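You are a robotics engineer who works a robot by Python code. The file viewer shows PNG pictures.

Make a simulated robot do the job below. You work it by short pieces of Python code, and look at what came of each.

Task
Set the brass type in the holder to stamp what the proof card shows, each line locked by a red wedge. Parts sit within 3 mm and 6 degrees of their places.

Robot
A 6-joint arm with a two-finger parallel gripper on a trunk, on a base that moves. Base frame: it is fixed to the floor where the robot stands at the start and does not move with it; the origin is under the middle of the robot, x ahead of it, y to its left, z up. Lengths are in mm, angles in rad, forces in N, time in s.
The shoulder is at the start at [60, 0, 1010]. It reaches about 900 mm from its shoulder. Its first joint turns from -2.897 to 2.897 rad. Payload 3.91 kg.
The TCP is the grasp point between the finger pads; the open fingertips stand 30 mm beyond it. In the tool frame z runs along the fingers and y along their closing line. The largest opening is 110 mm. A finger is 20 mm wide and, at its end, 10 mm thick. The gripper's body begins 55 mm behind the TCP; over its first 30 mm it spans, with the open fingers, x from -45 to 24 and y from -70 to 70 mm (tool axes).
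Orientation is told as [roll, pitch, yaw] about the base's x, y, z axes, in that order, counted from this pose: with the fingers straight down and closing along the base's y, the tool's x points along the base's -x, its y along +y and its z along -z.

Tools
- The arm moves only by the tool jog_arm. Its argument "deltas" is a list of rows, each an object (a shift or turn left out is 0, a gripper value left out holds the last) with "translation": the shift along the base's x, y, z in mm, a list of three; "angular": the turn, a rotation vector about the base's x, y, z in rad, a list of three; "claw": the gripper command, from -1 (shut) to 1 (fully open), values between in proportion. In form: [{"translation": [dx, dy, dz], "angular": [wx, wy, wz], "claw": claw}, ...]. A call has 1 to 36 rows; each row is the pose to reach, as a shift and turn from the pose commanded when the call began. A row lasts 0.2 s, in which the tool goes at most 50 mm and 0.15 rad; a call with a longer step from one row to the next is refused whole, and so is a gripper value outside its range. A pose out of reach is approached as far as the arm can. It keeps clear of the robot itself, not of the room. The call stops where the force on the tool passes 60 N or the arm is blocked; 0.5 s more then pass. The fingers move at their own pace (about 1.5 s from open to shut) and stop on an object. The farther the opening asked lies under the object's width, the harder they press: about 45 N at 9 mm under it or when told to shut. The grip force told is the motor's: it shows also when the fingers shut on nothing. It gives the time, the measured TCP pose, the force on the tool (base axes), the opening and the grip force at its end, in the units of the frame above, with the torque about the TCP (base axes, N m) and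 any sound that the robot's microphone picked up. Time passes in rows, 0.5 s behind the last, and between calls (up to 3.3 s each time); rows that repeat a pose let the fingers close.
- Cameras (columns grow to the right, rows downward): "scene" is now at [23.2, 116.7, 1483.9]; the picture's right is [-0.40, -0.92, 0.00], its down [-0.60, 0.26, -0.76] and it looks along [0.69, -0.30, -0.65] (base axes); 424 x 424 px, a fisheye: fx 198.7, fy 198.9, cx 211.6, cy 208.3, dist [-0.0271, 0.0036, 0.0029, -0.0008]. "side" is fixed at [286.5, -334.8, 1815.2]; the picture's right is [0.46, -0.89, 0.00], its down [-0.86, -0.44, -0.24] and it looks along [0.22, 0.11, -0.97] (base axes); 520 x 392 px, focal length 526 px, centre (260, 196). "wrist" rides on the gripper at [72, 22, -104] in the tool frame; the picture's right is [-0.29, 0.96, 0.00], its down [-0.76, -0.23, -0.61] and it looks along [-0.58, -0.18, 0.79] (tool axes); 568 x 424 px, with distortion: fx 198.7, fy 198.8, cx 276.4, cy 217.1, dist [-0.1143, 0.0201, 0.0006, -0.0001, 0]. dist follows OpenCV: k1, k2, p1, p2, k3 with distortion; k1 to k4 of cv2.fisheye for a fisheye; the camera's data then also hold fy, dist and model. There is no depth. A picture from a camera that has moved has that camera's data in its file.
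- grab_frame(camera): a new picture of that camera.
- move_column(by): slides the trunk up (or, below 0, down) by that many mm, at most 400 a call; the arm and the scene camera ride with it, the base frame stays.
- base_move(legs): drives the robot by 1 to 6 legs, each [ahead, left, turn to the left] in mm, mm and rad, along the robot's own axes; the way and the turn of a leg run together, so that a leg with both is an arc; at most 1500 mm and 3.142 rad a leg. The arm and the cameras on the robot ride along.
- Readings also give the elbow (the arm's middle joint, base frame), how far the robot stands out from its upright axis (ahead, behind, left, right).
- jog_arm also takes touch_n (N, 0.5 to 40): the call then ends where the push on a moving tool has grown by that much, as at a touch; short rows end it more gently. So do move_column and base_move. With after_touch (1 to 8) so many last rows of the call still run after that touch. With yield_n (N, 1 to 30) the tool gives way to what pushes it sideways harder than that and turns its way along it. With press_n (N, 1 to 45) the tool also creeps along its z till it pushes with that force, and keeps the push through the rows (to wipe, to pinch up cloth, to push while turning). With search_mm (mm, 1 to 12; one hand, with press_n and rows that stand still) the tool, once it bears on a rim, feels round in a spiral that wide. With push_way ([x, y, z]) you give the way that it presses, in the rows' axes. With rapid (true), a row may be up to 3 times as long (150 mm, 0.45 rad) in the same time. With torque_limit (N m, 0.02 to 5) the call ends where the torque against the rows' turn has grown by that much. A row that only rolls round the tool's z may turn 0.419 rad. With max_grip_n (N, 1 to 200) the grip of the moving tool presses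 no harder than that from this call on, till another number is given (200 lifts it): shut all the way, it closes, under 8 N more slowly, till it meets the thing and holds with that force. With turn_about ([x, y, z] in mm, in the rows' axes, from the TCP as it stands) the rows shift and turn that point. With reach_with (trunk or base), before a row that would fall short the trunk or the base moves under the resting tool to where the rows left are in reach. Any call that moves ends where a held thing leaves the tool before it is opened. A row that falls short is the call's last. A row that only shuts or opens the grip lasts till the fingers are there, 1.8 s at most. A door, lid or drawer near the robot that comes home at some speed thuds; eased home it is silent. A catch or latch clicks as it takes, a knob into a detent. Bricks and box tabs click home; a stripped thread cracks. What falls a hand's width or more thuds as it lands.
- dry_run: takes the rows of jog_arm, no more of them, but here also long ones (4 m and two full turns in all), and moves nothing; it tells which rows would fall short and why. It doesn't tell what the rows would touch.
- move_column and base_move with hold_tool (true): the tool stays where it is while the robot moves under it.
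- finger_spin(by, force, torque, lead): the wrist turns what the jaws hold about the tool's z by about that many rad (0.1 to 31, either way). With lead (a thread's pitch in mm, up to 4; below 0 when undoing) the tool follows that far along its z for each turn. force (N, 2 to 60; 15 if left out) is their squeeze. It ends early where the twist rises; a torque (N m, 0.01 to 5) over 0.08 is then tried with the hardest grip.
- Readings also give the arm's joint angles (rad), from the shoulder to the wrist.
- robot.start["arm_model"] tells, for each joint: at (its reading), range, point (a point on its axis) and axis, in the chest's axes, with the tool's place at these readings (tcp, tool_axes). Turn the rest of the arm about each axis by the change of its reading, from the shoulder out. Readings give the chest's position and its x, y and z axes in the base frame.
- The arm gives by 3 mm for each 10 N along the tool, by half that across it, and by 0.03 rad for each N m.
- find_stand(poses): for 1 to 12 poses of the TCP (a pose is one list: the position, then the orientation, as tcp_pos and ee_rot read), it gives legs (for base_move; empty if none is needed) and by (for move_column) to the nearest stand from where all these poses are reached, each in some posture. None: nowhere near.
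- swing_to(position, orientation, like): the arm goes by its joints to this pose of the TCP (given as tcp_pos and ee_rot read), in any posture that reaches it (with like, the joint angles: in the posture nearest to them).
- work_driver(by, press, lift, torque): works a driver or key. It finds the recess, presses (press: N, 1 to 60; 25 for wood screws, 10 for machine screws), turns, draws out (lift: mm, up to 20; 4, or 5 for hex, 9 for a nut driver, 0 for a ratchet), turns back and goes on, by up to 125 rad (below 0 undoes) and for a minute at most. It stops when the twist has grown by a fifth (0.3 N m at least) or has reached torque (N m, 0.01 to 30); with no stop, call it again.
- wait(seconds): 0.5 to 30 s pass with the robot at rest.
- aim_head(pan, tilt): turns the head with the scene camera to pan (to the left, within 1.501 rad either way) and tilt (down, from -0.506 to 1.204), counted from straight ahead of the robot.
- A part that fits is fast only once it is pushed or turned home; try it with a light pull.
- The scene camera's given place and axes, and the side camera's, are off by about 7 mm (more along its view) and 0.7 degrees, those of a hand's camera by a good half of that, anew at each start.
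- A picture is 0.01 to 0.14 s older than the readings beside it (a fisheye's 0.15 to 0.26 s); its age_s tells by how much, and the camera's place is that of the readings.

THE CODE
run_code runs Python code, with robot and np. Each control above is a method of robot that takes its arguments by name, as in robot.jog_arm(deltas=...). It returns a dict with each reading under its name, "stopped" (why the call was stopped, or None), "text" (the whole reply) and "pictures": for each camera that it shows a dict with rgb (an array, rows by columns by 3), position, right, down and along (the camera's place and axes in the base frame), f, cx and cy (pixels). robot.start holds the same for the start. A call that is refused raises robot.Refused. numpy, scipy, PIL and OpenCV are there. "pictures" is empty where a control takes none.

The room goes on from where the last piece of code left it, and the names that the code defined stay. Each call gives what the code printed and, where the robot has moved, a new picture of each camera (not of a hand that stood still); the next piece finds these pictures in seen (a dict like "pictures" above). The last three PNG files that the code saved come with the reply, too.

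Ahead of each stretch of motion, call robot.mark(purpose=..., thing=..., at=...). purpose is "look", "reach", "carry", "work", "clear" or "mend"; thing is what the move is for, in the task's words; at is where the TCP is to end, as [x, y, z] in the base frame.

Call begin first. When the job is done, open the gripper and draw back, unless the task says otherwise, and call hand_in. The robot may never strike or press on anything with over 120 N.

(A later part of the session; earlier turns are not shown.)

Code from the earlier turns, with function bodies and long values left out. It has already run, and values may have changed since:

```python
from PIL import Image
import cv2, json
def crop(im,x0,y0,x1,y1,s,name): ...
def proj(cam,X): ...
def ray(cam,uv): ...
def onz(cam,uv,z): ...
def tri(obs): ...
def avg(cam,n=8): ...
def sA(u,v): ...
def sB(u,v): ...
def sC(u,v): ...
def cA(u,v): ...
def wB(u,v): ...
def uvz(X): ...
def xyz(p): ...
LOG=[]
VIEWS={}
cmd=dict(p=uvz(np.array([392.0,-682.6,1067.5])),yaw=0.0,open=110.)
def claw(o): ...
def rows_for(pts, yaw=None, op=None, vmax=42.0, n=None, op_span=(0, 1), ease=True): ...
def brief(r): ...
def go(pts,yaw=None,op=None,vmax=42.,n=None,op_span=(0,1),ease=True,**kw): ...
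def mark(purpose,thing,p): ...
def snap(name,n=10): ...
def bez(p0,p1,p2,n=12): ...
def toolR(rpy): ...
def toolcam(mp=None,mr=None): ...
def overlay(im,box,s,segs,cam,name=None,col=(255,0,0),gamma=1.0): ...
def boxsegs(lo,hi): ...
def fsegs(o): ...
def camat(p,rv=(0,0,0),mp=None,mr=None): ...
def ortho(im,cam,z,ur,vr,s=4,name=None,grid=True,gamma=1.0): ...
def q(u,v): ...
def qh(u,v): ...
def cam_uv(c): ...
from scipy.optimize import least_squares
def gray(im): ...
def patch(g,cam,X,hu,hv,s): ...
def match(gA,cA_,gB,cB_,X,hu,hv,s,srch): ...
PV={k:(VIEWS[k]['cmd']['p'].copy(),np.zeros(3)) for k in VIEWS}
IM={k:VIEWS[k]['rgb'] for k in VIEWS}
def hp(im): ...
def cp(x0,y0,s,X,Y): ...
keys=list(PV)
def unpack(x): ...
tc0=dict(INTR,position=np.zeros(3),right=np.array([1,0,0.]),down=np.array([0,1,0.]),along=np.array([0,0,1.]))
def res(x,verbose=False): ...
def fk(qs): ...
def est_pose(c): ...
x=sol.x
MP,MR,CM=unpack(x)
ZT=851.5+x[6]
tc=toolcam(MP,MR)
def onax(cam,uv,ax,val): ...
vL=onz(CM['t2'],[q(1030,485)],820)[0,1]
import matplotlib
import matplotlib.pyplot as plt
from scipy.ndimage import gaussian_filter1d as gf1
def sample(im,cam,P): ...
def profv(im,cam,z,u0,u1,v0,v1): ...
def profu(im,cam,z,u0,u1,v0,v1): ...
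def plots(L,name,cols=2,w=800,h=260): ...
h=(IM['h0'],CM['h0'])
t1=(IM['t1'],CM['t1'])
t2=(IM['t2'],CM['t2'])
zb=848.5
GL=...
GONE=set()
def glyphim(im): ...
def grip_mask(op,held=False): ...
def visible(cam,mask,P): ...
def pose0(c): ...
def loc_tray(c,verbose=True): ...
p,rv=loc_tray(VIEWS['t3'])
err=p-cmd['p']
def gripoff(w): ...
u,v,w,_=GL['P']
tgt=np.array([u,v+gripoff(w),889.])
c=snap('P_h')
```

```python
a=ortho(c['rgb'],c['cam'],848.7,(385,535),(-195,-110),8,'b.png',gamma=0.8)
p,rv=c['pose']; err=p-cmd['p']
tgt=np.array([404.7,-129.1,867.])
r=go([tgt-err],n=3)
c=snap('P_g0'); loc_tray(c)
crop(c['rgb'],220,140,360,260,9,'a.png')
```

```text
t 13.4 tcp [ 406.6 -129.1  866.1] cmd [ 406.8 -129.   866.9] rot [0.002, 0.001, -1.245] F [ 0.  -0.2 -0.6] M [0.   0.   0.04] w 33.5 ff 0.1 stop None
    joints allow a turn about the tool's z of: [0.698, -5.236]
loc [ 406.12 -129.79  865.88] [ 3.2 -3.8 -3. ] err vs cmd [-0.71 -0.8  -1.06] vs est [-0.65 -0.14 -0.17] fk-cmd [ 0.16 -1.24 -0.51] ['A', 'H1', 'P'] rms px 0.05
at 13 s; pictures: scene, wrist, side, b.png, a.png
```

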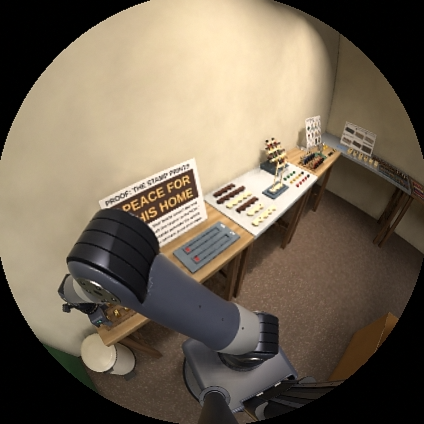

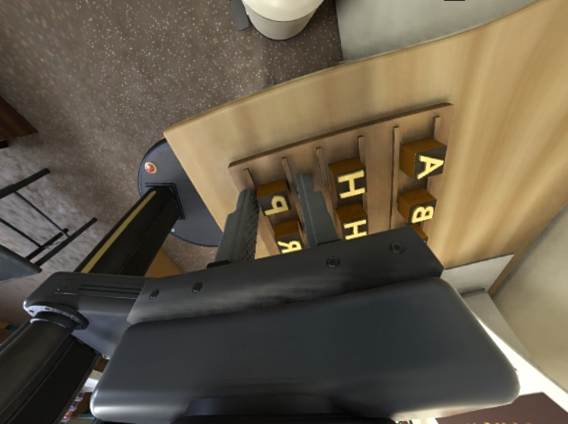

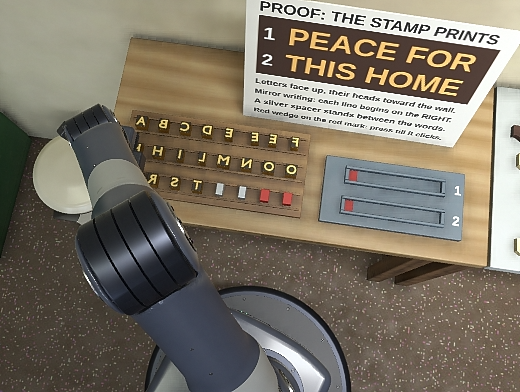

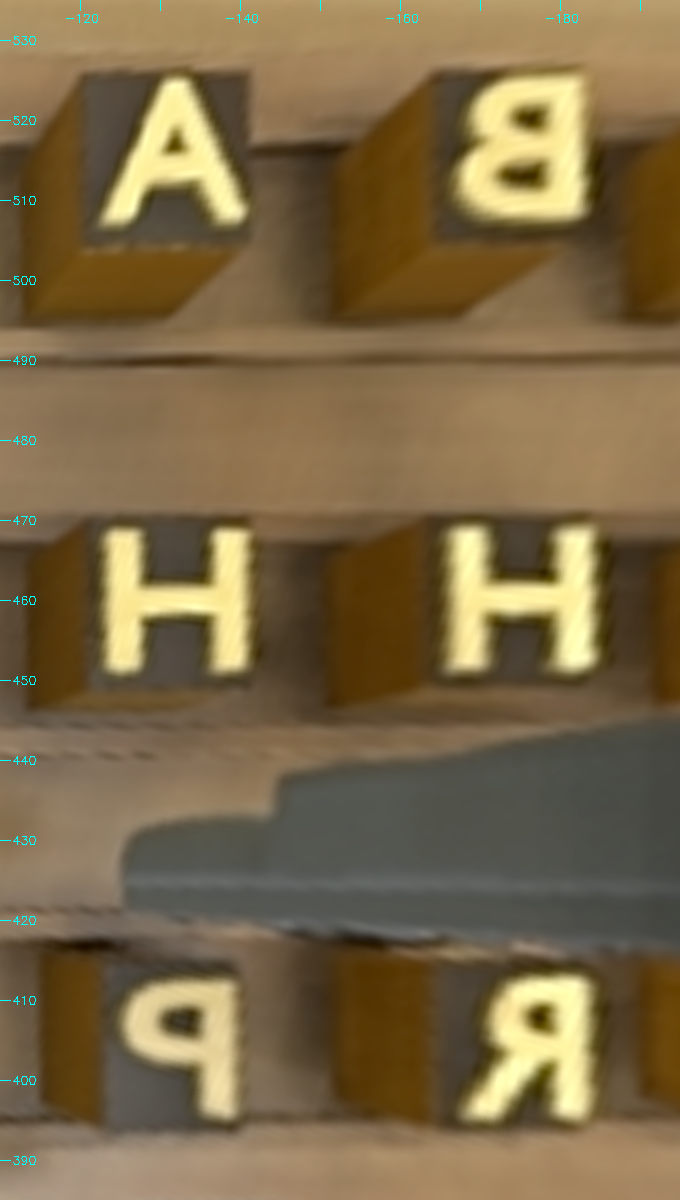

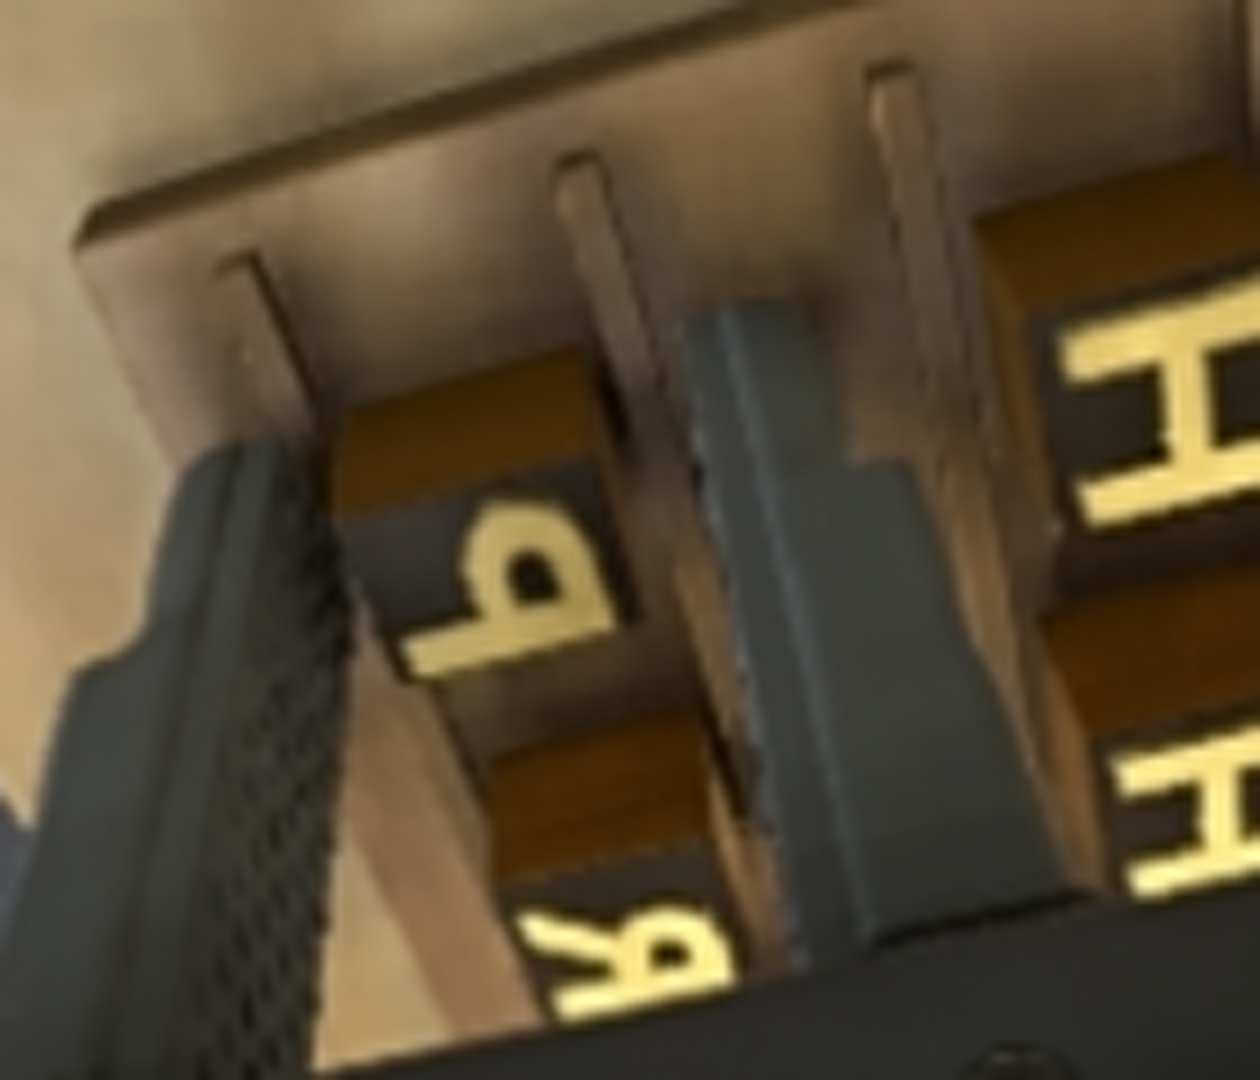

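```python
def grip(o,**kw):
    r=robot.jog_arm(deltas=[{'claw':claw(o)}],**kw); cmd['open']=o
    LOG.append((dict(cmd),{k:v for k,v in r.items() if k!='pictures'})); brief(r); return r
r=grip(14.5)
c=snap('P_g'); GONE.add('P'); loc_tray(c)
crop(c['rgb'],220,140,360,260,9,'a.png')
```

```text
t 14.2 tcp [ 406.4 -129.1  866.5] cmd [ 406.8 -129.   866.9] rot [0.002, -0.001, -1.245] F [-0.5 -0.8  0.3] M [ 0.02 -0.02 -0.01] w 21.5 ff 31.3 stop None
    mean force: [0.1, -0.16, 0.32]
    joints allow a turn about the tool's z of: [0.698, -5.236]
loc [ 405.8  -129.75  866.27] [ 3.2 -3.7 -3.2] err vs cmd [-1.03 -0.76 -0.66] vs est [-1.   -0.21 -0.58] fk-cmd [ 0.42 -1.02  0.91] ['A', 'H1'] rms px 0.07
at 14 s; pictures: scene, wrist, side, a.png
```

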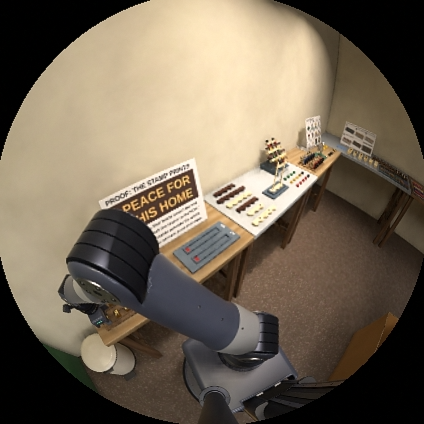

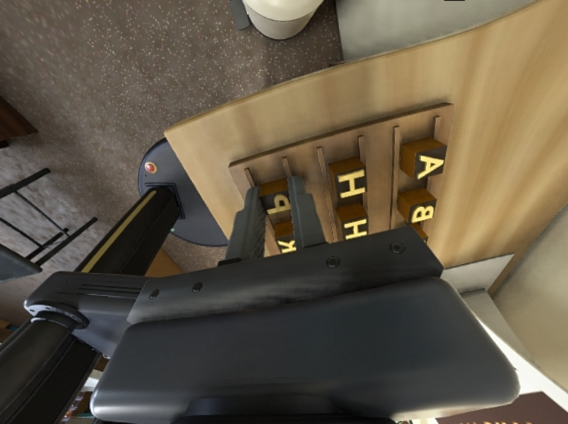

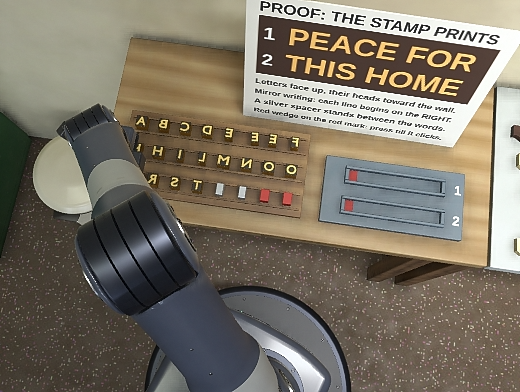

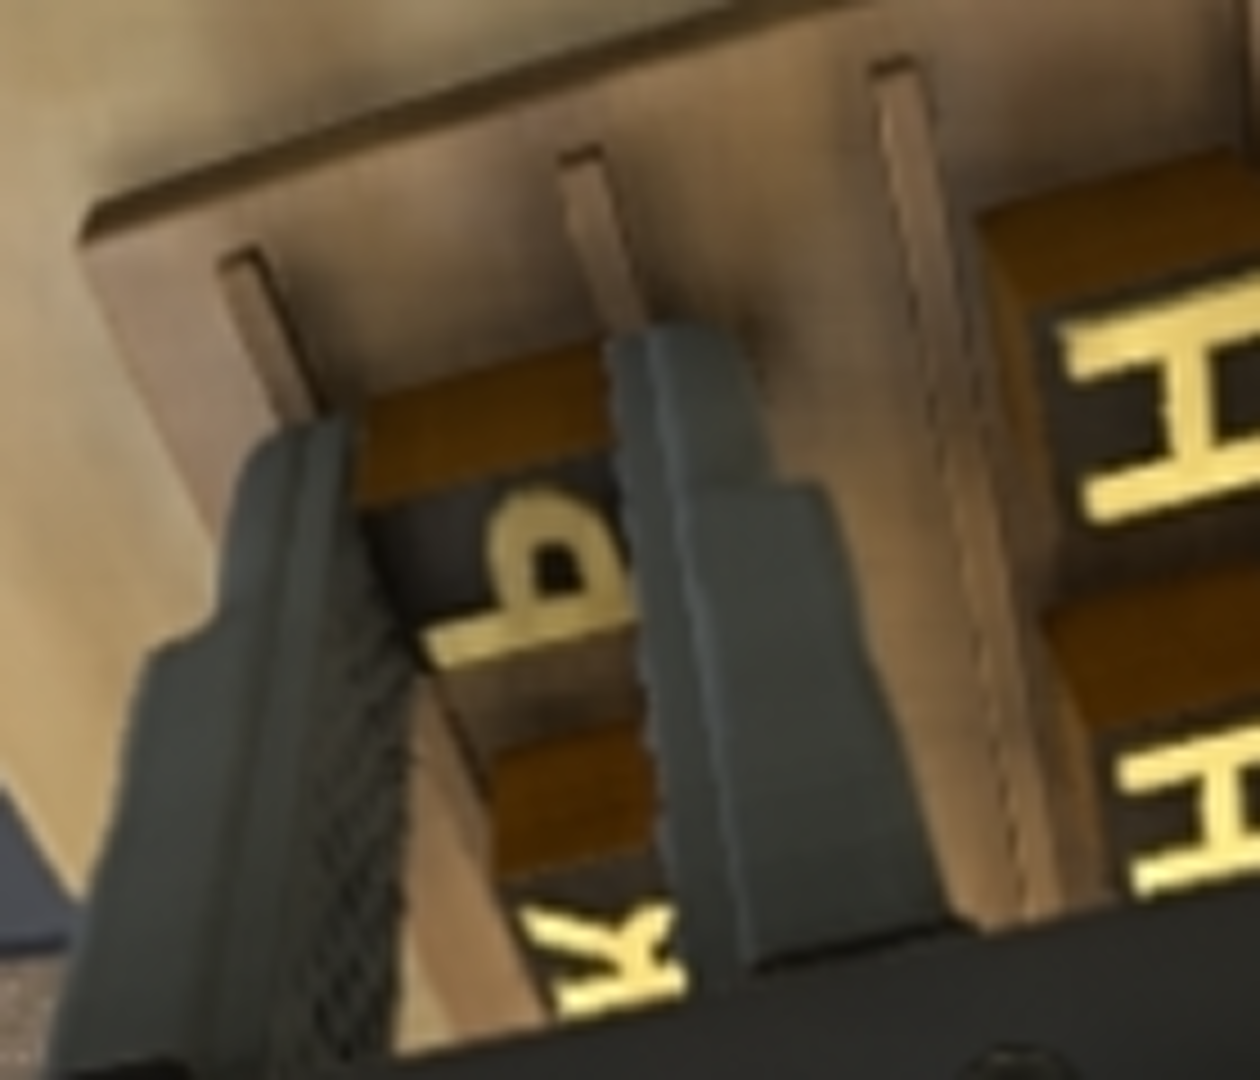

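```python
def arc(p0,p1,ztop,r0=22,r1=18,v0=None):
    # up, across, down with rounded corners
    p0=np.array(p0,float);p1=np.array(p1,float); d=p1-p0; d[2]=0; L=np.linalg.norm(d); d/=L
    a=np.array([p0[0],p0[1],ztop]); b=np.array([p1[0],p1[1],ztop])
    h0=min(r0,ztop-p0[2]); h1=min(r1,ztop-p1[2]); l=min(60,L*0.45)
    P=[a-[0,0,h0]]+bez(a-[0,0,h0],a,a+d*l)+[b-d*l]+bez(b-d*l,b,b-[0,0,h1])+[p1]
    return P
def flow(pts,op=None,yaw=None,s0=14,s1=8,acc=13,vmax=48,**kw):
    P=np.vstack([cmd['p']]+[np.array(p,float) for p in pts]); s=np.r_[0,np.cumsum(np.linalg.norm(np.diff(P,axis=0),axis=1))]; L=s[-1]
    for n in range(1,37):
        i=np.arange(n); st=np.minimum(np.minimum(s0+acc*i,s1+acc*(n-1-i)),vmax)
        if st.sum()>=L: break
    S=np.cumsum(st)/st.sum()*L; dy=0 if yaw is None else yaw-cmd['yaw']; rows=[]
    for si in S:
        p=np.array([np.interp(si,s,P[:,k]) for k in range(3)])
        row={'translation':[float(a) for a in xyz(p-cmd['p'])],'angular':[0,0,float(dy*np.clip((si/L-0.15)/0.7,0,1))]}
        if op is not None: row['claw']=claw(op)
        rows.append(row)
    r=robot.jog_arm(deltas=rows,**kw)
    cmd['p']=P[-1].copy()
    if yaw is not None: cmd['yaw']=yaw
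    if op is not None: cmd['open']=op
    LOG.append((dict(cmd),{k:v for k,v in r.items() if k!='pictures'})); brief(r); return r
mark('carry','brass type P',(473.4,-710,872))
r=flow(arc(cmd['p'],(473.5,-703,890),912,r0=20))
c=snap('P_c'); print(est_pose(c))
crop(c['rgb'],200,0,420,270,5,'a.png',)
crop(c['rgb'],220,140,360,260,9,'b.png')
```

```text
t 18.3 tcp [ 473.3 -705.6  893.2] cmd [ 473.5 -703.   890. ] rot [0.0, 0.001, -1.245] F [-0.3  0.5 -0.6] M [-0.   -0.01 -0.01] w 21.5 ff 30.8 stop None
    joints allow a turn about the tool's z of: [1.92, -4.014]
(array([ 473.13579643, -705.17567616,  892.57552008]), array([ 0.00031824, -0.00238816, -0.00423303]))
at 18 s; pictures: scene, wrist, side, a.png, b.png
```

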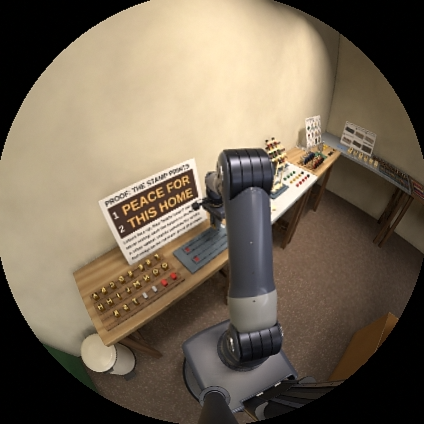

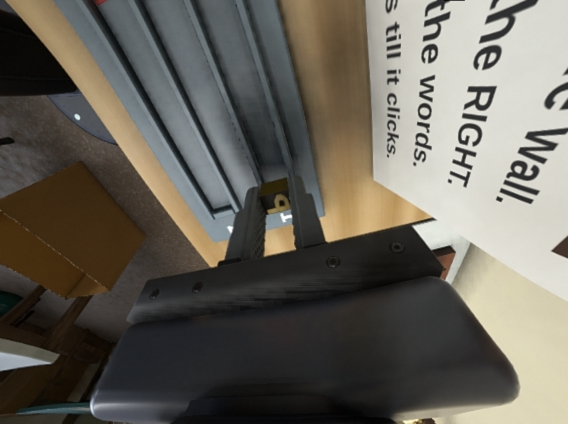

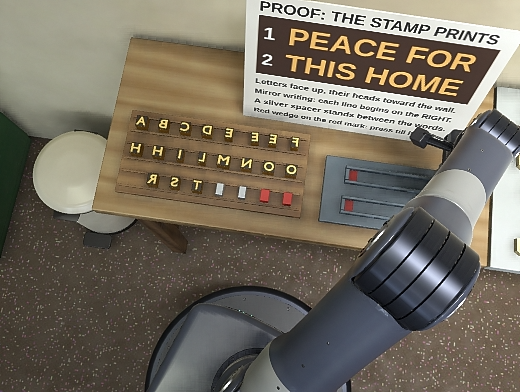

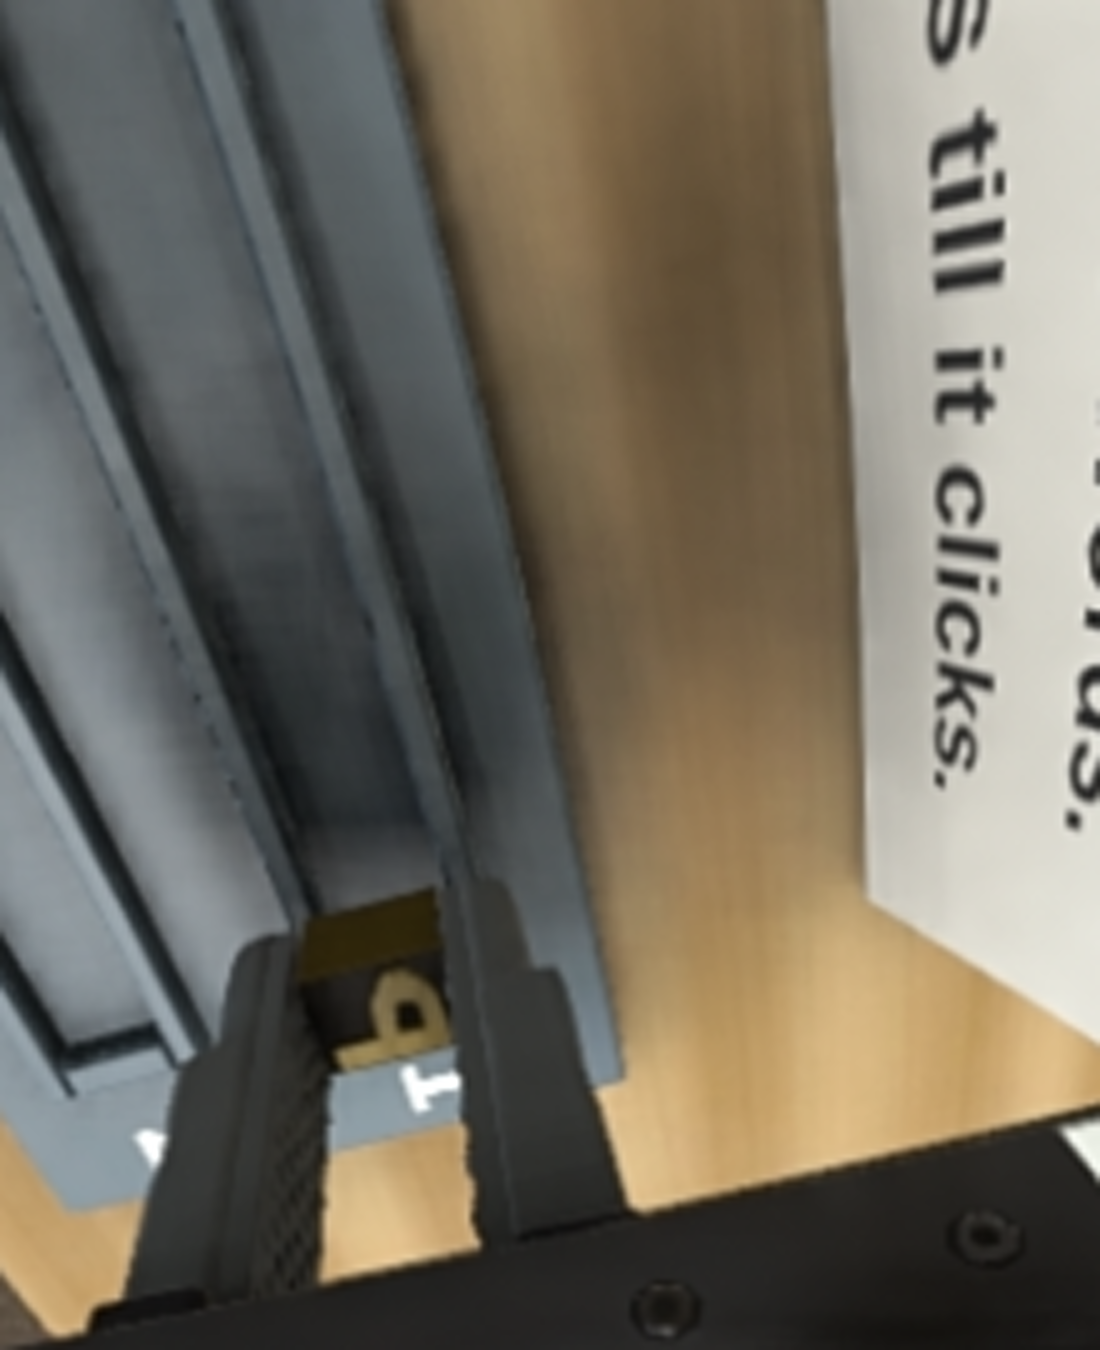

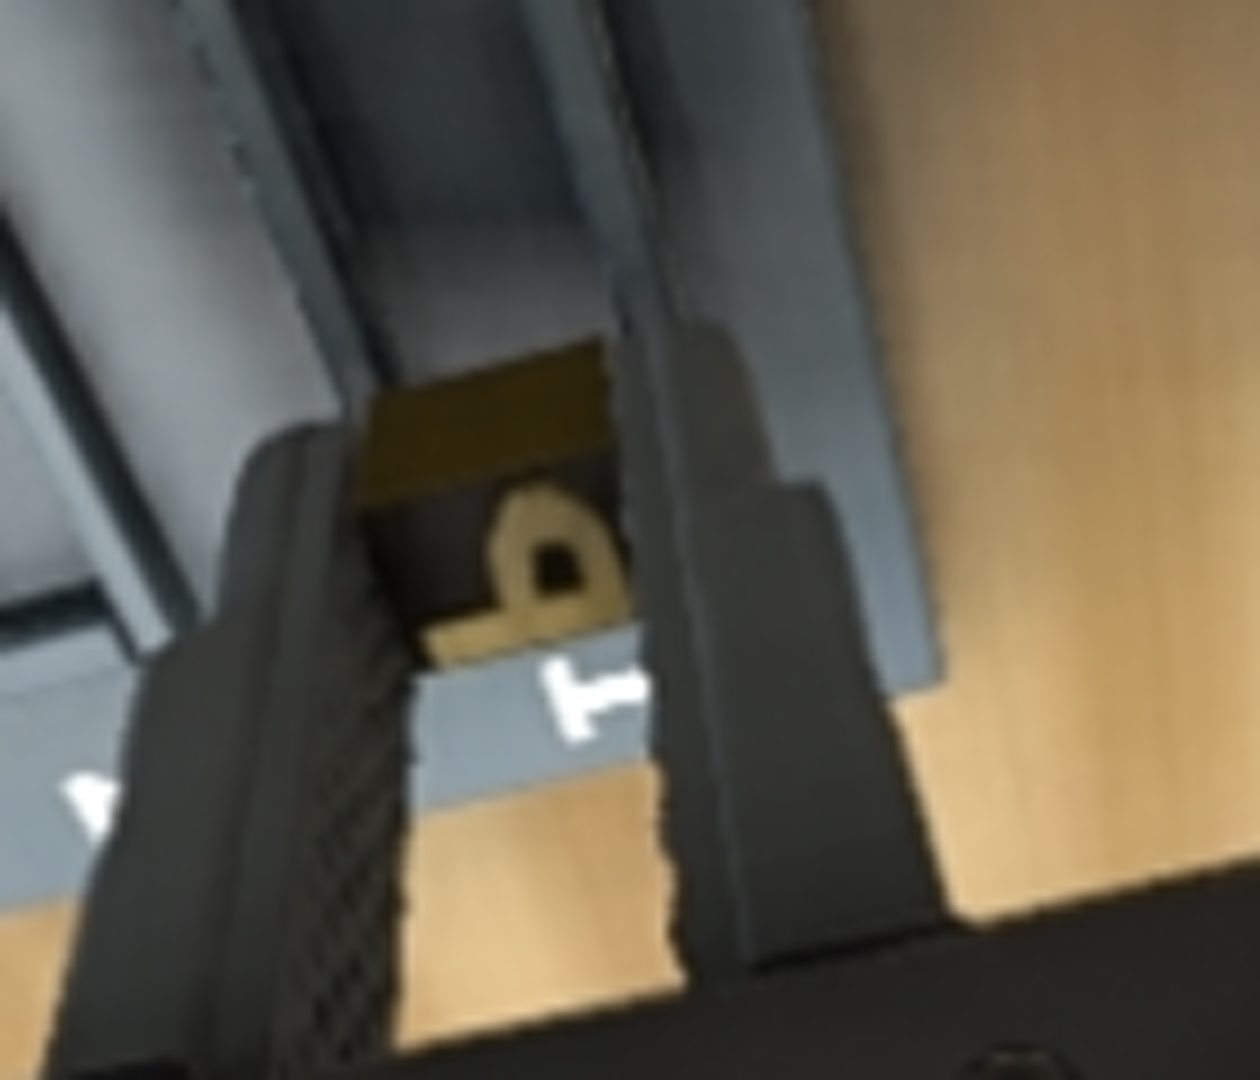

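```python
p,rv=pose0(c); cam=camat(p,rv); print(p,rv)
a=ortho(c['rgb'],cam,838.5,(370,520),(-770,-580),7,'a.png',gamma=0.6)
h=(c['rgb'],cam); h0=(IM['h0'],CM['h0'])
plots([(profu(*h,838.5,450,514,-650,-620),'now L1 across'),(profu(*h0,838.5,450,514,-650,-620),'h0'),(profu(*h,838.5,450,514,-700,-675),'now L1 across'),(profu(*h0,838.5,450,514,-700,-675),'h0'),
(profu(*h,838.5,375,436,-650,-620),'now L2'),(profu(*h0,838.5,375,436,-650,-620),'h0'),(profv(*h,838.5,406,417,-765,-705),'now L2 right'),(profv(*h0,838.5,406,417,-765,-705),'h0')],'b.png')
```

```text
[ 473.13579643 -705.17567616  892.57552008] [ 0.00131824 -0.00338816 -0.00223303]
at 18 s; pictures: a.png, b.png
```

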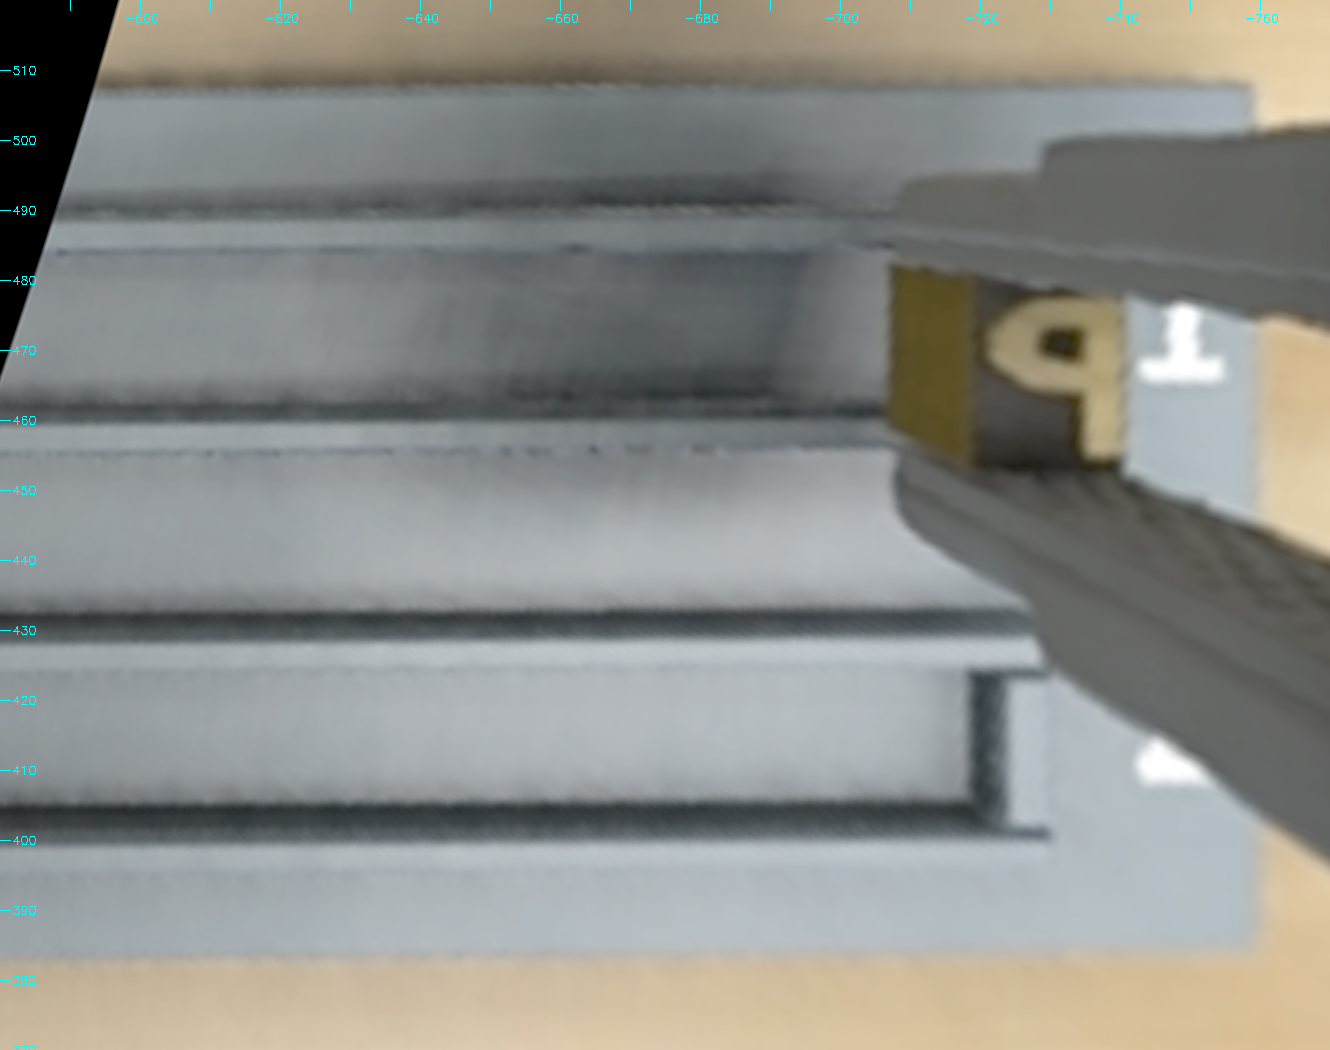

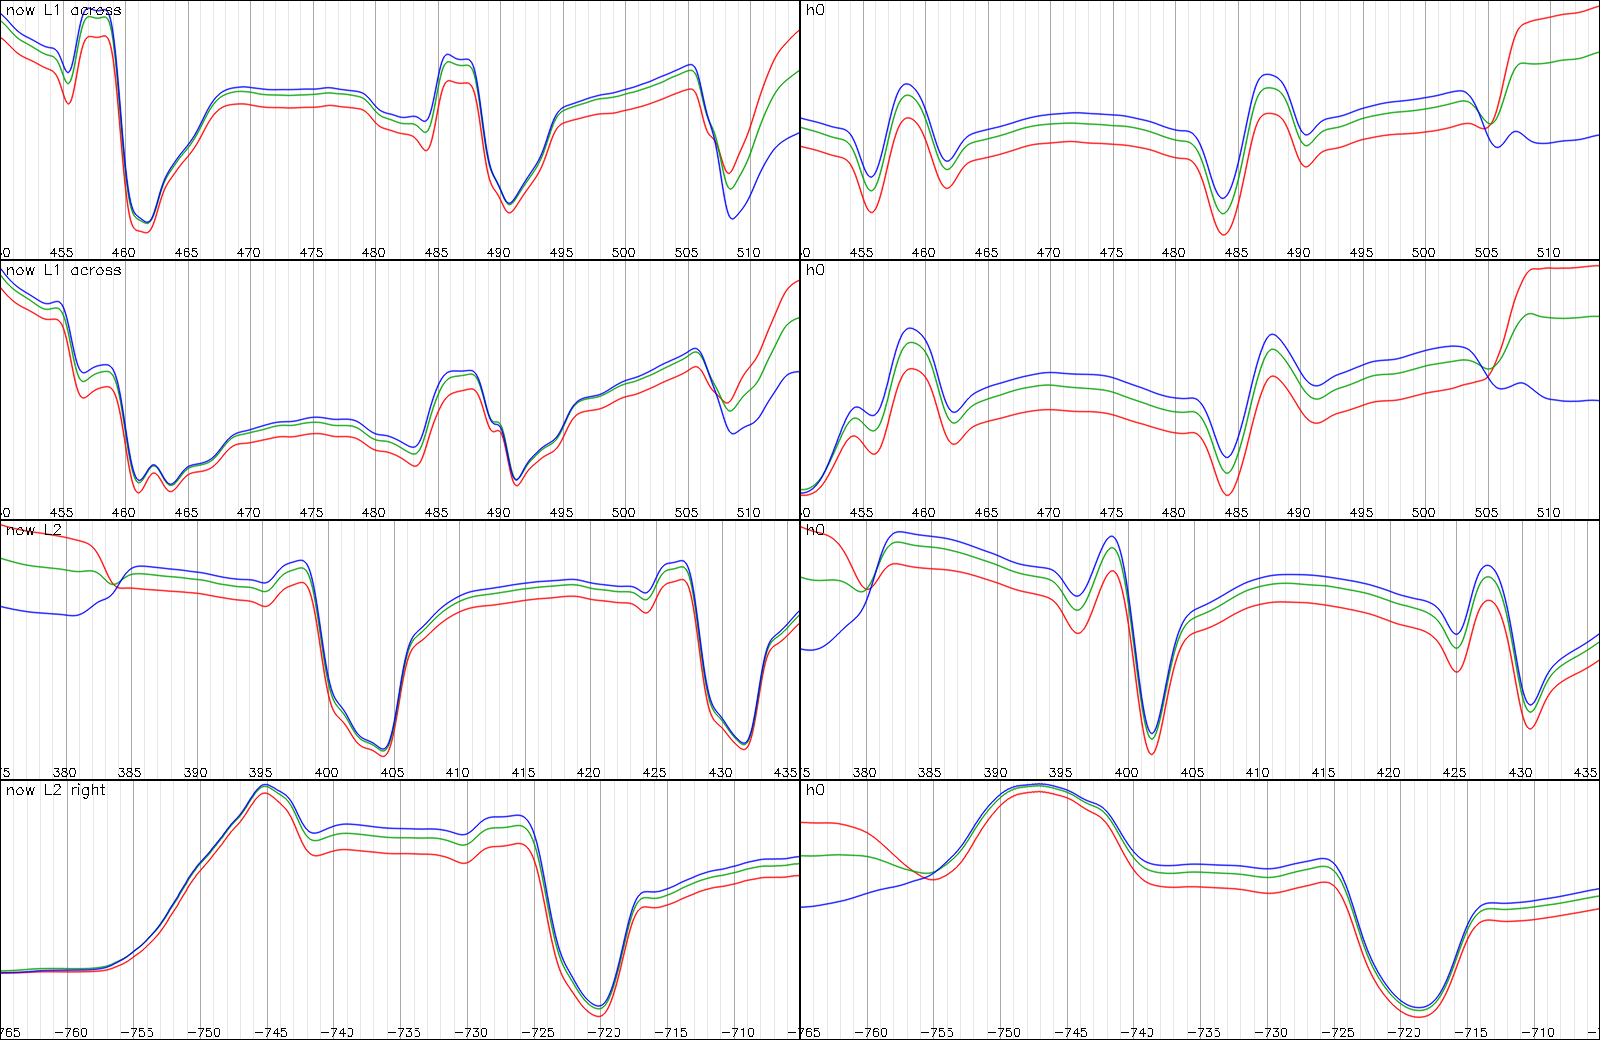

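```python
# holder model in its own frame (a across, b along), origin HO, angle
HM=dict(u0=443.0,v0=-632.0,ang=0.005,zr=838.5,zp=829.5,pa=65.,pb=133.,c1=29.7,c2=-30.3,fi=12.5,fo=16.3,r1=-89.,r2=-91.,l1=89.,l2=91.,ew=6.,rm=16.3)
def h2w(P,H=None):
    H=H or HM; P=np.array(P,float); ca,sa=np.cos(H['ang']),np.sin(H['ang'])
    return np.stack([H['u0']+ca*P[...,0]-sa*P[...,1],H['v0']+sa*P[...,0]+ca*P[...,1],P[...,2]],-1)
def w2h(P,H=None):
    H=H or HM; P=np.array(P,float); ca,sa=np.cos(H['ang']),np.sin(H['ang']); a=P[...,0]-H['u0']; b=P[...,1]-H['v0']
    return np.stack([ca*a+sa*b,-sa*a+ca*b,P[...,2]],-1)
# edge: (axis, value fn, z key, centre along, half length, channel, polarity(+: rises with the coordinate))
EDG=[]
for b in np.arange(-120,121,20.):
    EDG+=[(0,lambda H:H['pa'],'zp',b,9,'w',1),(0,lambda H:-H['pa'],'zp',b,9,'w',-1)]
for a in np.arange(-55,56,10.):
    EDG+=[(1,lambda H:H['pb'],'zp',a,4.5,'w',1),(1,lambda H:-H['pb'],'zp',a,4.5,'w',-1)]
for L in '12':
    for b in np.arange(-80,81,16.):
        for s in(1,-1):
            EDG+=[(0,lambda H,L=L,s=s:H['c'+L]+s*H['fi'],'zr',b,7,'g',s),(0,lambda H,L=L,s=s:H['c'+L]+s*H['fo'],'zr',b,7,'g',-s)]
    for da in(-5,5):
        a=HM['c'+L]+da
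        EDG+=[(1,lambda H,L=L:H['r'+L],'zr',a,4,'g',-1),(1,lambda H,L=L:H['l'+L],'zr',a,4,'b',1),(1,lambda H,L=L:H['l'+L]+H['ew'],'zr',a,4,'g',-1),(1,lambda H,L=L:H['l'+L]-H['rm'],'zp',a,4,'b',-1)]
PLACED=[]   # (line, centre b, width, top z)
def scene_mask(c,cam,placed):
    w=c['read']['grip_width']; m=grip_mask(w,held=w<25)
    for L,b,wd,zt in placed:
        P=h2w([[HM['c'+L]+a,b+d,z] for a in(-11.5,11.5) for d in(-wd/2-1,wd/2+1) for z in(831,zt+1)])
        d=P-cam['position']
        if (d@cam['along']/np.linalg.norm(d,axis=1)).min()>0.45: cv2.fillConvexPoly(m,cv2.convexHull(np.round(proj(cam,P)).astype(np.int32)),1)
    return m
def edge_obs(c,cam,win=1.6):
    mask=scene_mask(c,cam,c.get('placed',[])); im=c['rgb'].astype(np.float32); O=[]
    ch={'g':np.log(im.mean(2)+8),'b':np.log(im[...,1:].mean(2)+8),'w':np.log(im[...,0]+8)-np.log(im[...,2]+8)}
    ch={k:np.ascontiguousarray(v) for k,v in ch.items()}
    lin={'g':im.mean(2),'b':im[...,1:].mean(2),'w':im[...,0]-im[...,2]}
    ch_=w2h(cam['position'])
    for e in EDG:
        ax,fn,zk,cen,hl,cn,pol=e; val=fn(HM); z=HM[zk]
        ts=np.arange(-4,4.01,0.1); ls=np.linspace(-hl,hl,25); TT,LL=np.meshgrid(val+ts,cen+ls)
        P=h2w(np.stack([TT,LL,np.full_like(TT,z)] if ax==0 else [LL,TT,np.full_like(TT,z)],-1))
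        if not visible(cam,mask,P[::6,20:61:20].reshape(-1,3)).all(): continue
        if cn=='w' and (ch_[ax]-val)*pol>0: continue      # side face of plate in view
        pr=sample(np.ascontiguousarray(lin[cn]),cam,P).mean(0); g=np.gradient(gf1(pr,2),0.1)*pol
        k=np.where(np.abs(ts)<=win)[0]; i=k[np.argmax(g[k])]
        if i in(k[0],k[-1]): continue
        mmpx=0.1/np.linalg.norm(np.diff(proj(cam,P[12,40:42]),axis=0))
        st=g[i]*mmpx/(pr.mean()+10 if cn!='w' else 100)
        if st<(0.12 if cn!='w' else 0.08): continue
        lo=max(i-6,0);hi=i+7; wg=np.clip(g[lo:hi]-0.6*g[i],0,None); t=(wg*ts[lo:hi]).sum()/wg.sum()
        X=h2w([val+t,cen,z] if ax==0 else [cen,val+t,z])
        O.append((e,ray(tc0,proj(cam,X))[0],mmpx))
    return O
def edge_res(O,cam,H):
    if not O: return np.zeros(0)
    A=np.array([cam['right'],cam['down'],cam['along']]); D=np.array([o[1] for o in O])@A
    z=np.array([H[o[0][2]] for o in O]); X=w2h(cam['position']+D*((z-cam['position'][2])/D[:,2])[:,None],H)
    return np.array([(X[i,o[0][0]]-o[0][1](H))/o[2]/(0.25 if o[0][5]!='w' else 0.35) for i,o in enumerate(O)])
for k in('h0','t1'):
    i=keys.index(k); d=x[9+6*i:15+6*i]; VIEWS[k]['pose']=(PV[k][0]+d[:3],PV[k][1]+d[3:]*1e-3); VIEWS[k]['prior']=VIEWS[k]['pose']; VIEWS[k]['ps']=(0.3,0.7)
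c=VIEWS['P_c']; c['pose']=c['prior']=pose0(c); c['ps']=(1.0,1.5)
def holder_ba(names,its=3):
    hk=list(HM)
    for it in range(its):
        Os=[edge_obs(VIEWS[n],camat(*VIEWS[n]['pose']),2.5 if it==0 else 1.5) for n in names]
        h0_=np.array([HM[k] for k in hk]); sc=np.array([1e-3 if k=='ang' else 1 for k in hk])
        def f(y):
            H=dict(zip(hk,h0_+y[:len(hk)]*sc)); R=[y[:len(hk)]/5]
            for j,n in enumerate(names):
                d=y[len(hk)+6*j:len(hk)+6*j+6]; v=VIEWS[n]
                R+=[edge_res(Os[j],camat(v['prior'][0]+d[:3],v['prior'][1]+d[3:]*1e-3),H),d[:3]/v['ps'][0],d[3:]/v['ps'][1]]
            return np.concatenate(R)
        s=least_squares(f,np.zeros(len(hk)+6*len(names)),loss='soft_l1')
        HM.update(dict(zip(hk,h0_+s.x[:len(hk)]*sc)))
        for j,n in enumerate(names):
            d=s.x[len(hk)+6*j:len(hk)+6*j+6]; v=VIEWS[n]; v['pose']=(v['prior'][0]+d[:3],v['prior'][1]+d[3:]*1e-3); v['cam']=camat(*v['pose'])
    print({k:round(float(v),4 if k=='ang' else 2) for k,v in HM.items()}); print([len(o) for o in Os],np.sqrt(np.mean(s.fun**2)))
    for j,n in enumerate(names): print(n,s.x[len(hk)+6*j:len(hk)+6*j+6].round(2))
holder_ba(['h0','t1','P_c'])
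def hsegs():
    H=HM;S=[]
    def ln(a,b): S.append((h2w(a),h2w(b)))
    for s in(1,-1):
        ln((s*H['pa'],-H['pb'],H['zp']),(s*H['pa'],H['pb'],H['zp'])); ln((-H['pa'],s*H['pb'],H['zp']),(H['pa'],s*H['pb'],H['zp']))
        for L in'12':
            for k in('fi','fo'): ln((H['c'+L]+s*H[k],H['r'+L]-6,H['zr']),(H['c'+L]+s*H[k],H['l'+L]+6,H['zr']))
    for L in'12':
        for b in(H['r'+L],H['l'+L],H['l'+L]+H['ew']): ln((H['c'+L]-12,b,H['zr']),(H['c'+L]+12,b,H['zr']))
    return S
overlay(c['rgb'],(150,60,350,260),6,hsegs(),c['cam'],'a.png',gamma=0.6)
overlay(IM['h0'],(205,20,385,250),5,hsegs(),VIEWS['h0']['cam'],'b.png',gamma=0.6)
print('tcp in holder',w2h(c['pose'][0]))
```

```text
{'u0': 442.99, 'v0': -631.99, 'ang': 0.0052, 'zr': 839.18, 'zp': 829.35, 'pa': 65.78, 'pb': 134.78, 'c1': 29.77, 'c2': -29.96, 'fi': 12.54, 'fo': 16.1, 'r1': -88.64, 'r2': -90.7, 'l1': 89.03, 'l2': 91.03, 'ew': 5.93, 'rm': 17.12}
[122, 28, 59] 0.5785250390970893
h0 [-0.18 -0.02 -0.01 -0.04  0.14  0.13]
t1 [ 0.14 -0.03  0.04  0.01 -0.05  0.1 ]
P_c [ 0.35  0.58 -0.34 -0.59 -0.16 -0.8 ]
tcp in holder [ 30.11680849 -72.76636927 892.24015084]
at 18 s; pictures: a.png, b.png
```

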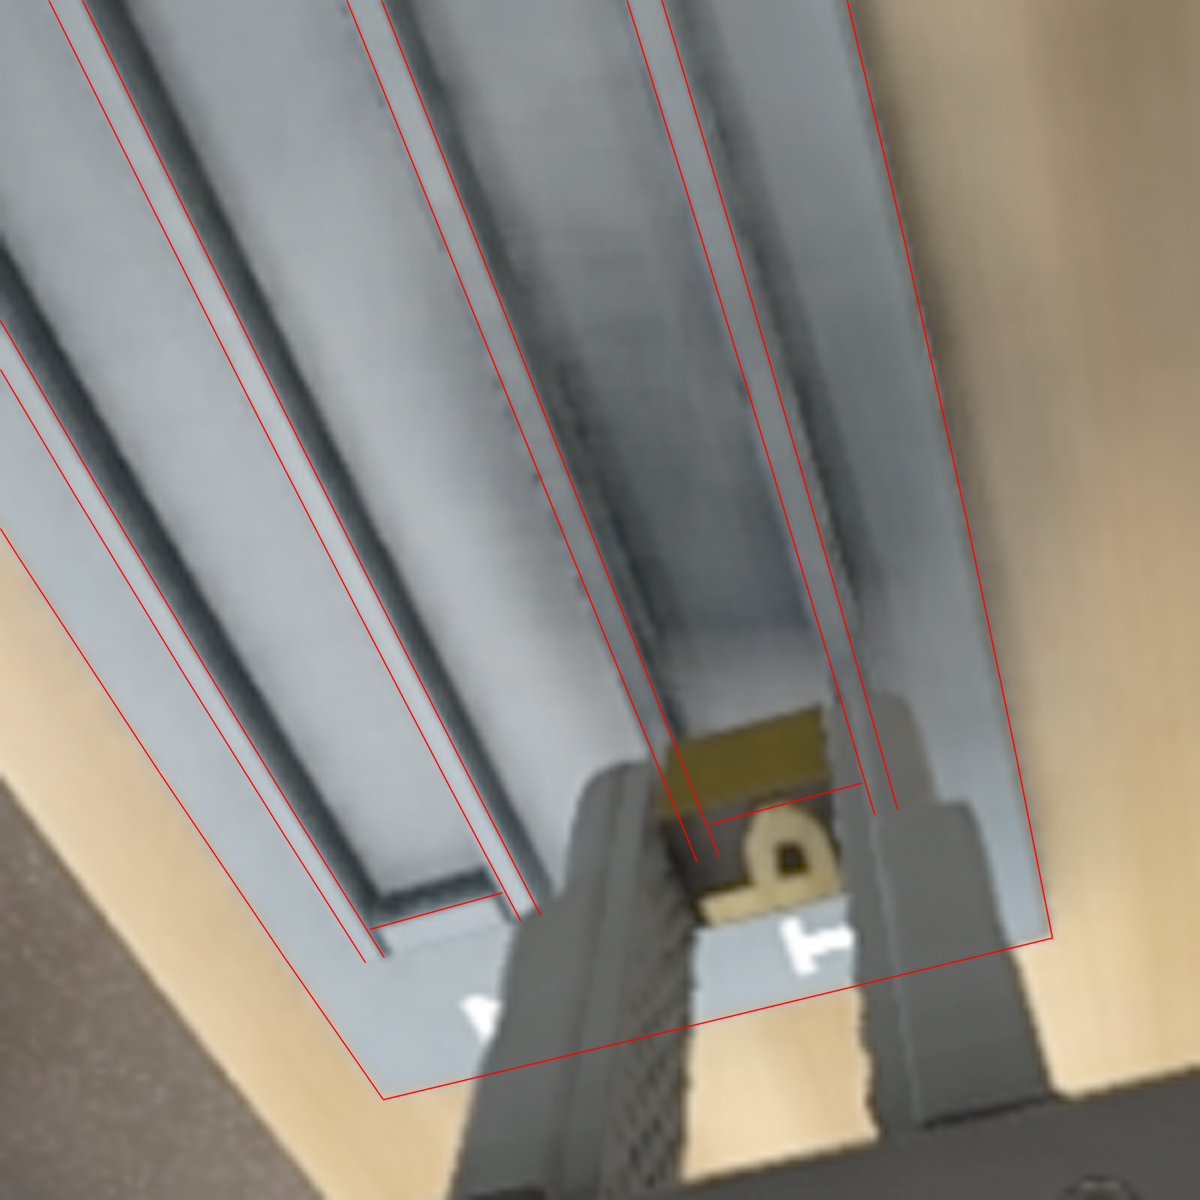

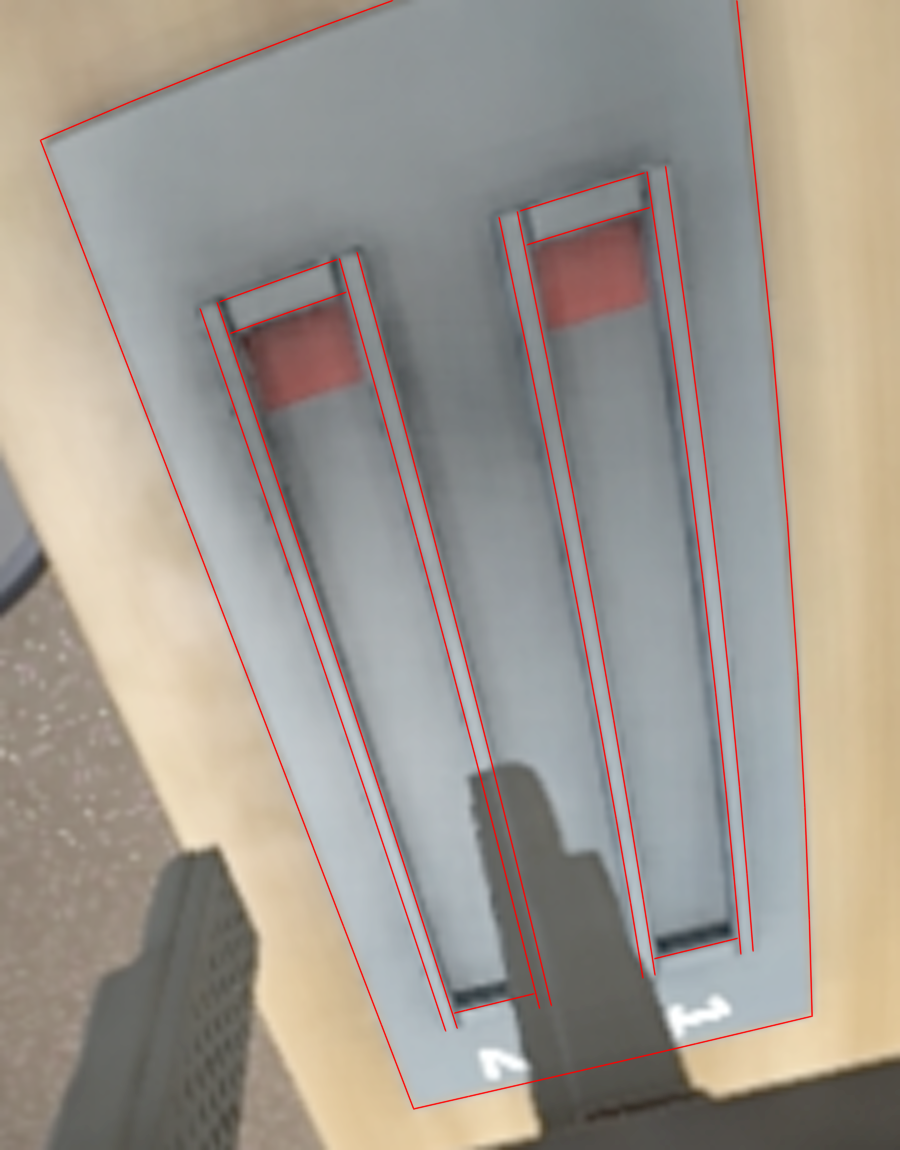

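```python
print('tray floor',tri([(VIEWS['P_g0']['cam'],cp(220,140,9,78,245)),(VIEWS['P_h']['cam'],cp(170,60,5,331,480)),(CM['t3'],q(429,452))]))
print('tray BL',tri([(VIEWS['P_h']['cam'],np.array([434.5,100.])),(CM['t3'],q(1000,285))]))
def glyph_ext(im,cam,X,hw,s=8,hu=11.5):
    g,_=patch(im[...,1].astype(np.float32),cam,np.array(X,float),hu,hw,s)
    hi=np.percentile(g,92); lo=np.percentile(g,30); m=g>(hi+lo)/2
    n,lab,st,_=cv2.connectedComponentsWithStats(m.astype(np.uint8)); k=1+np.argmax(st[1:,4]); x0,y0,w,h,_=st[k]
    cy,cx=(np.array(g.shape)-1)/2
    vL=X[1]-(x0-0.5-cx)/s; vR=vL-w/s; uT=X[0]-(y0-0.5-cy)/s; uB=uT-h/s
    return np.array([vL,vR,uT,uB])
for n,(u,v,w,k) in GL.items():
    for kk in [k]+(['P_h'] if k=='t3' else []):
        cm=CM[kk] if kk in CM else VIEWS[kk]['cam']
        e=glyph_ext(VIEWS[kk]['rgb'],cm,(u,v,ZT),w/2+1.5)
        print(n,kk,'w %.2f  vc %.2f  h %.2f uc %.2f'%(e[0]-e[1],(e[0]+e[1])/2,e[2]-e[3],(e[2]+e[3])/2))
# held P in the tool frame
def handcam(): return camat((0,0,0))
hc=handcam(); 
o=ortho(c['rgb'],hc,-17.5,(-16,16),(-22,22),20,'a.png',gamma=0.5)
plots([(profv(c['rgb'],hc,-17.5,-9,-4,-16,16),'P held low'),(profv(c['rgb'],hc,-17.5,0,3,-16,16),'P held mid')],'b.png')
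```

```text
tray floor (array([ 375.27499157, -104.02632335,  823.23250019]), [array([-0.01, -0.04]), array([-0.06,  0.04]), array([0.05, 0.  ])])
tray BL (array([ 543.57548859, -102.53858805,  826.62210402]), [array([ 0., -0.]), array([-0.,  0.])])
A t3 w 17.38  vc -131.47  h 17.75 uc 515.76
A P_h w 17.50  vc -131.54  h 18.00 uc 515.76
B t3 w 15.50  vc -174.69  h 17.88 uc 516.20
B P_h w 15.75  vc -174.81  h 17.88 uc 516.20
C t2 w 16.12  vc -217.30  h 17.75 uc 516.46
D t2 w 16.75  vc -260.49  h 17.88 uc 516.90
E1 t2 w 12.75  vc -303.39  h 18.12 uc 517.02
E2 t2 w 14.38  vc -354.25  h 18.75 uc 516.59
E3 t1 w 12.38  vc -389.43  h 17.75 uc 517.34
F t1 w 11.75  vc -432.31  h 17.88 uc 517.52
H1 t3 w 17.62  vc -131.82  h 17.50 uc 459.81
H1 P_h w 17.62  vc -131.82  h 17.75 uc 459.69
H2 t3 w 18.00  vc -174.81  h 17.62 uc 460.12
H2 P_h w 18.00  vc -174.81  h 17.88 uc 460.00
I t2 w 4.00  vc -217.76  h 17.62 uc 460.48
L t2 w 11.00  vc -260.74  h 17.75 uc 460.79
M t2 w 21.50  vc -302.19  h 18.25 uc 461.04
N t1 w 17.75  vc -346.94  h 17.62 uc 460.98
O1 t1 w 18.50  vc -389.79  h 17.38 uc 461.23
O2 t1 w 18.62  vc -432.55  h 17.25 uc 461.54
P t3 w 14.00  vc -132.29  h 17.50 uc 403.91
P P_h w 14.00  vc -132.16  h 17.00 uc 403.91
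R t2 w 14.75  vc -175.74  h 17.50 uc 404.09
S t2 w 12.88  vc -218.12  h 17.12 uc 404.38
T t2 w 15.00  vc -261.01  h 17.62 uc 404.75
at 18 s; pictures: a.png, b.png
```

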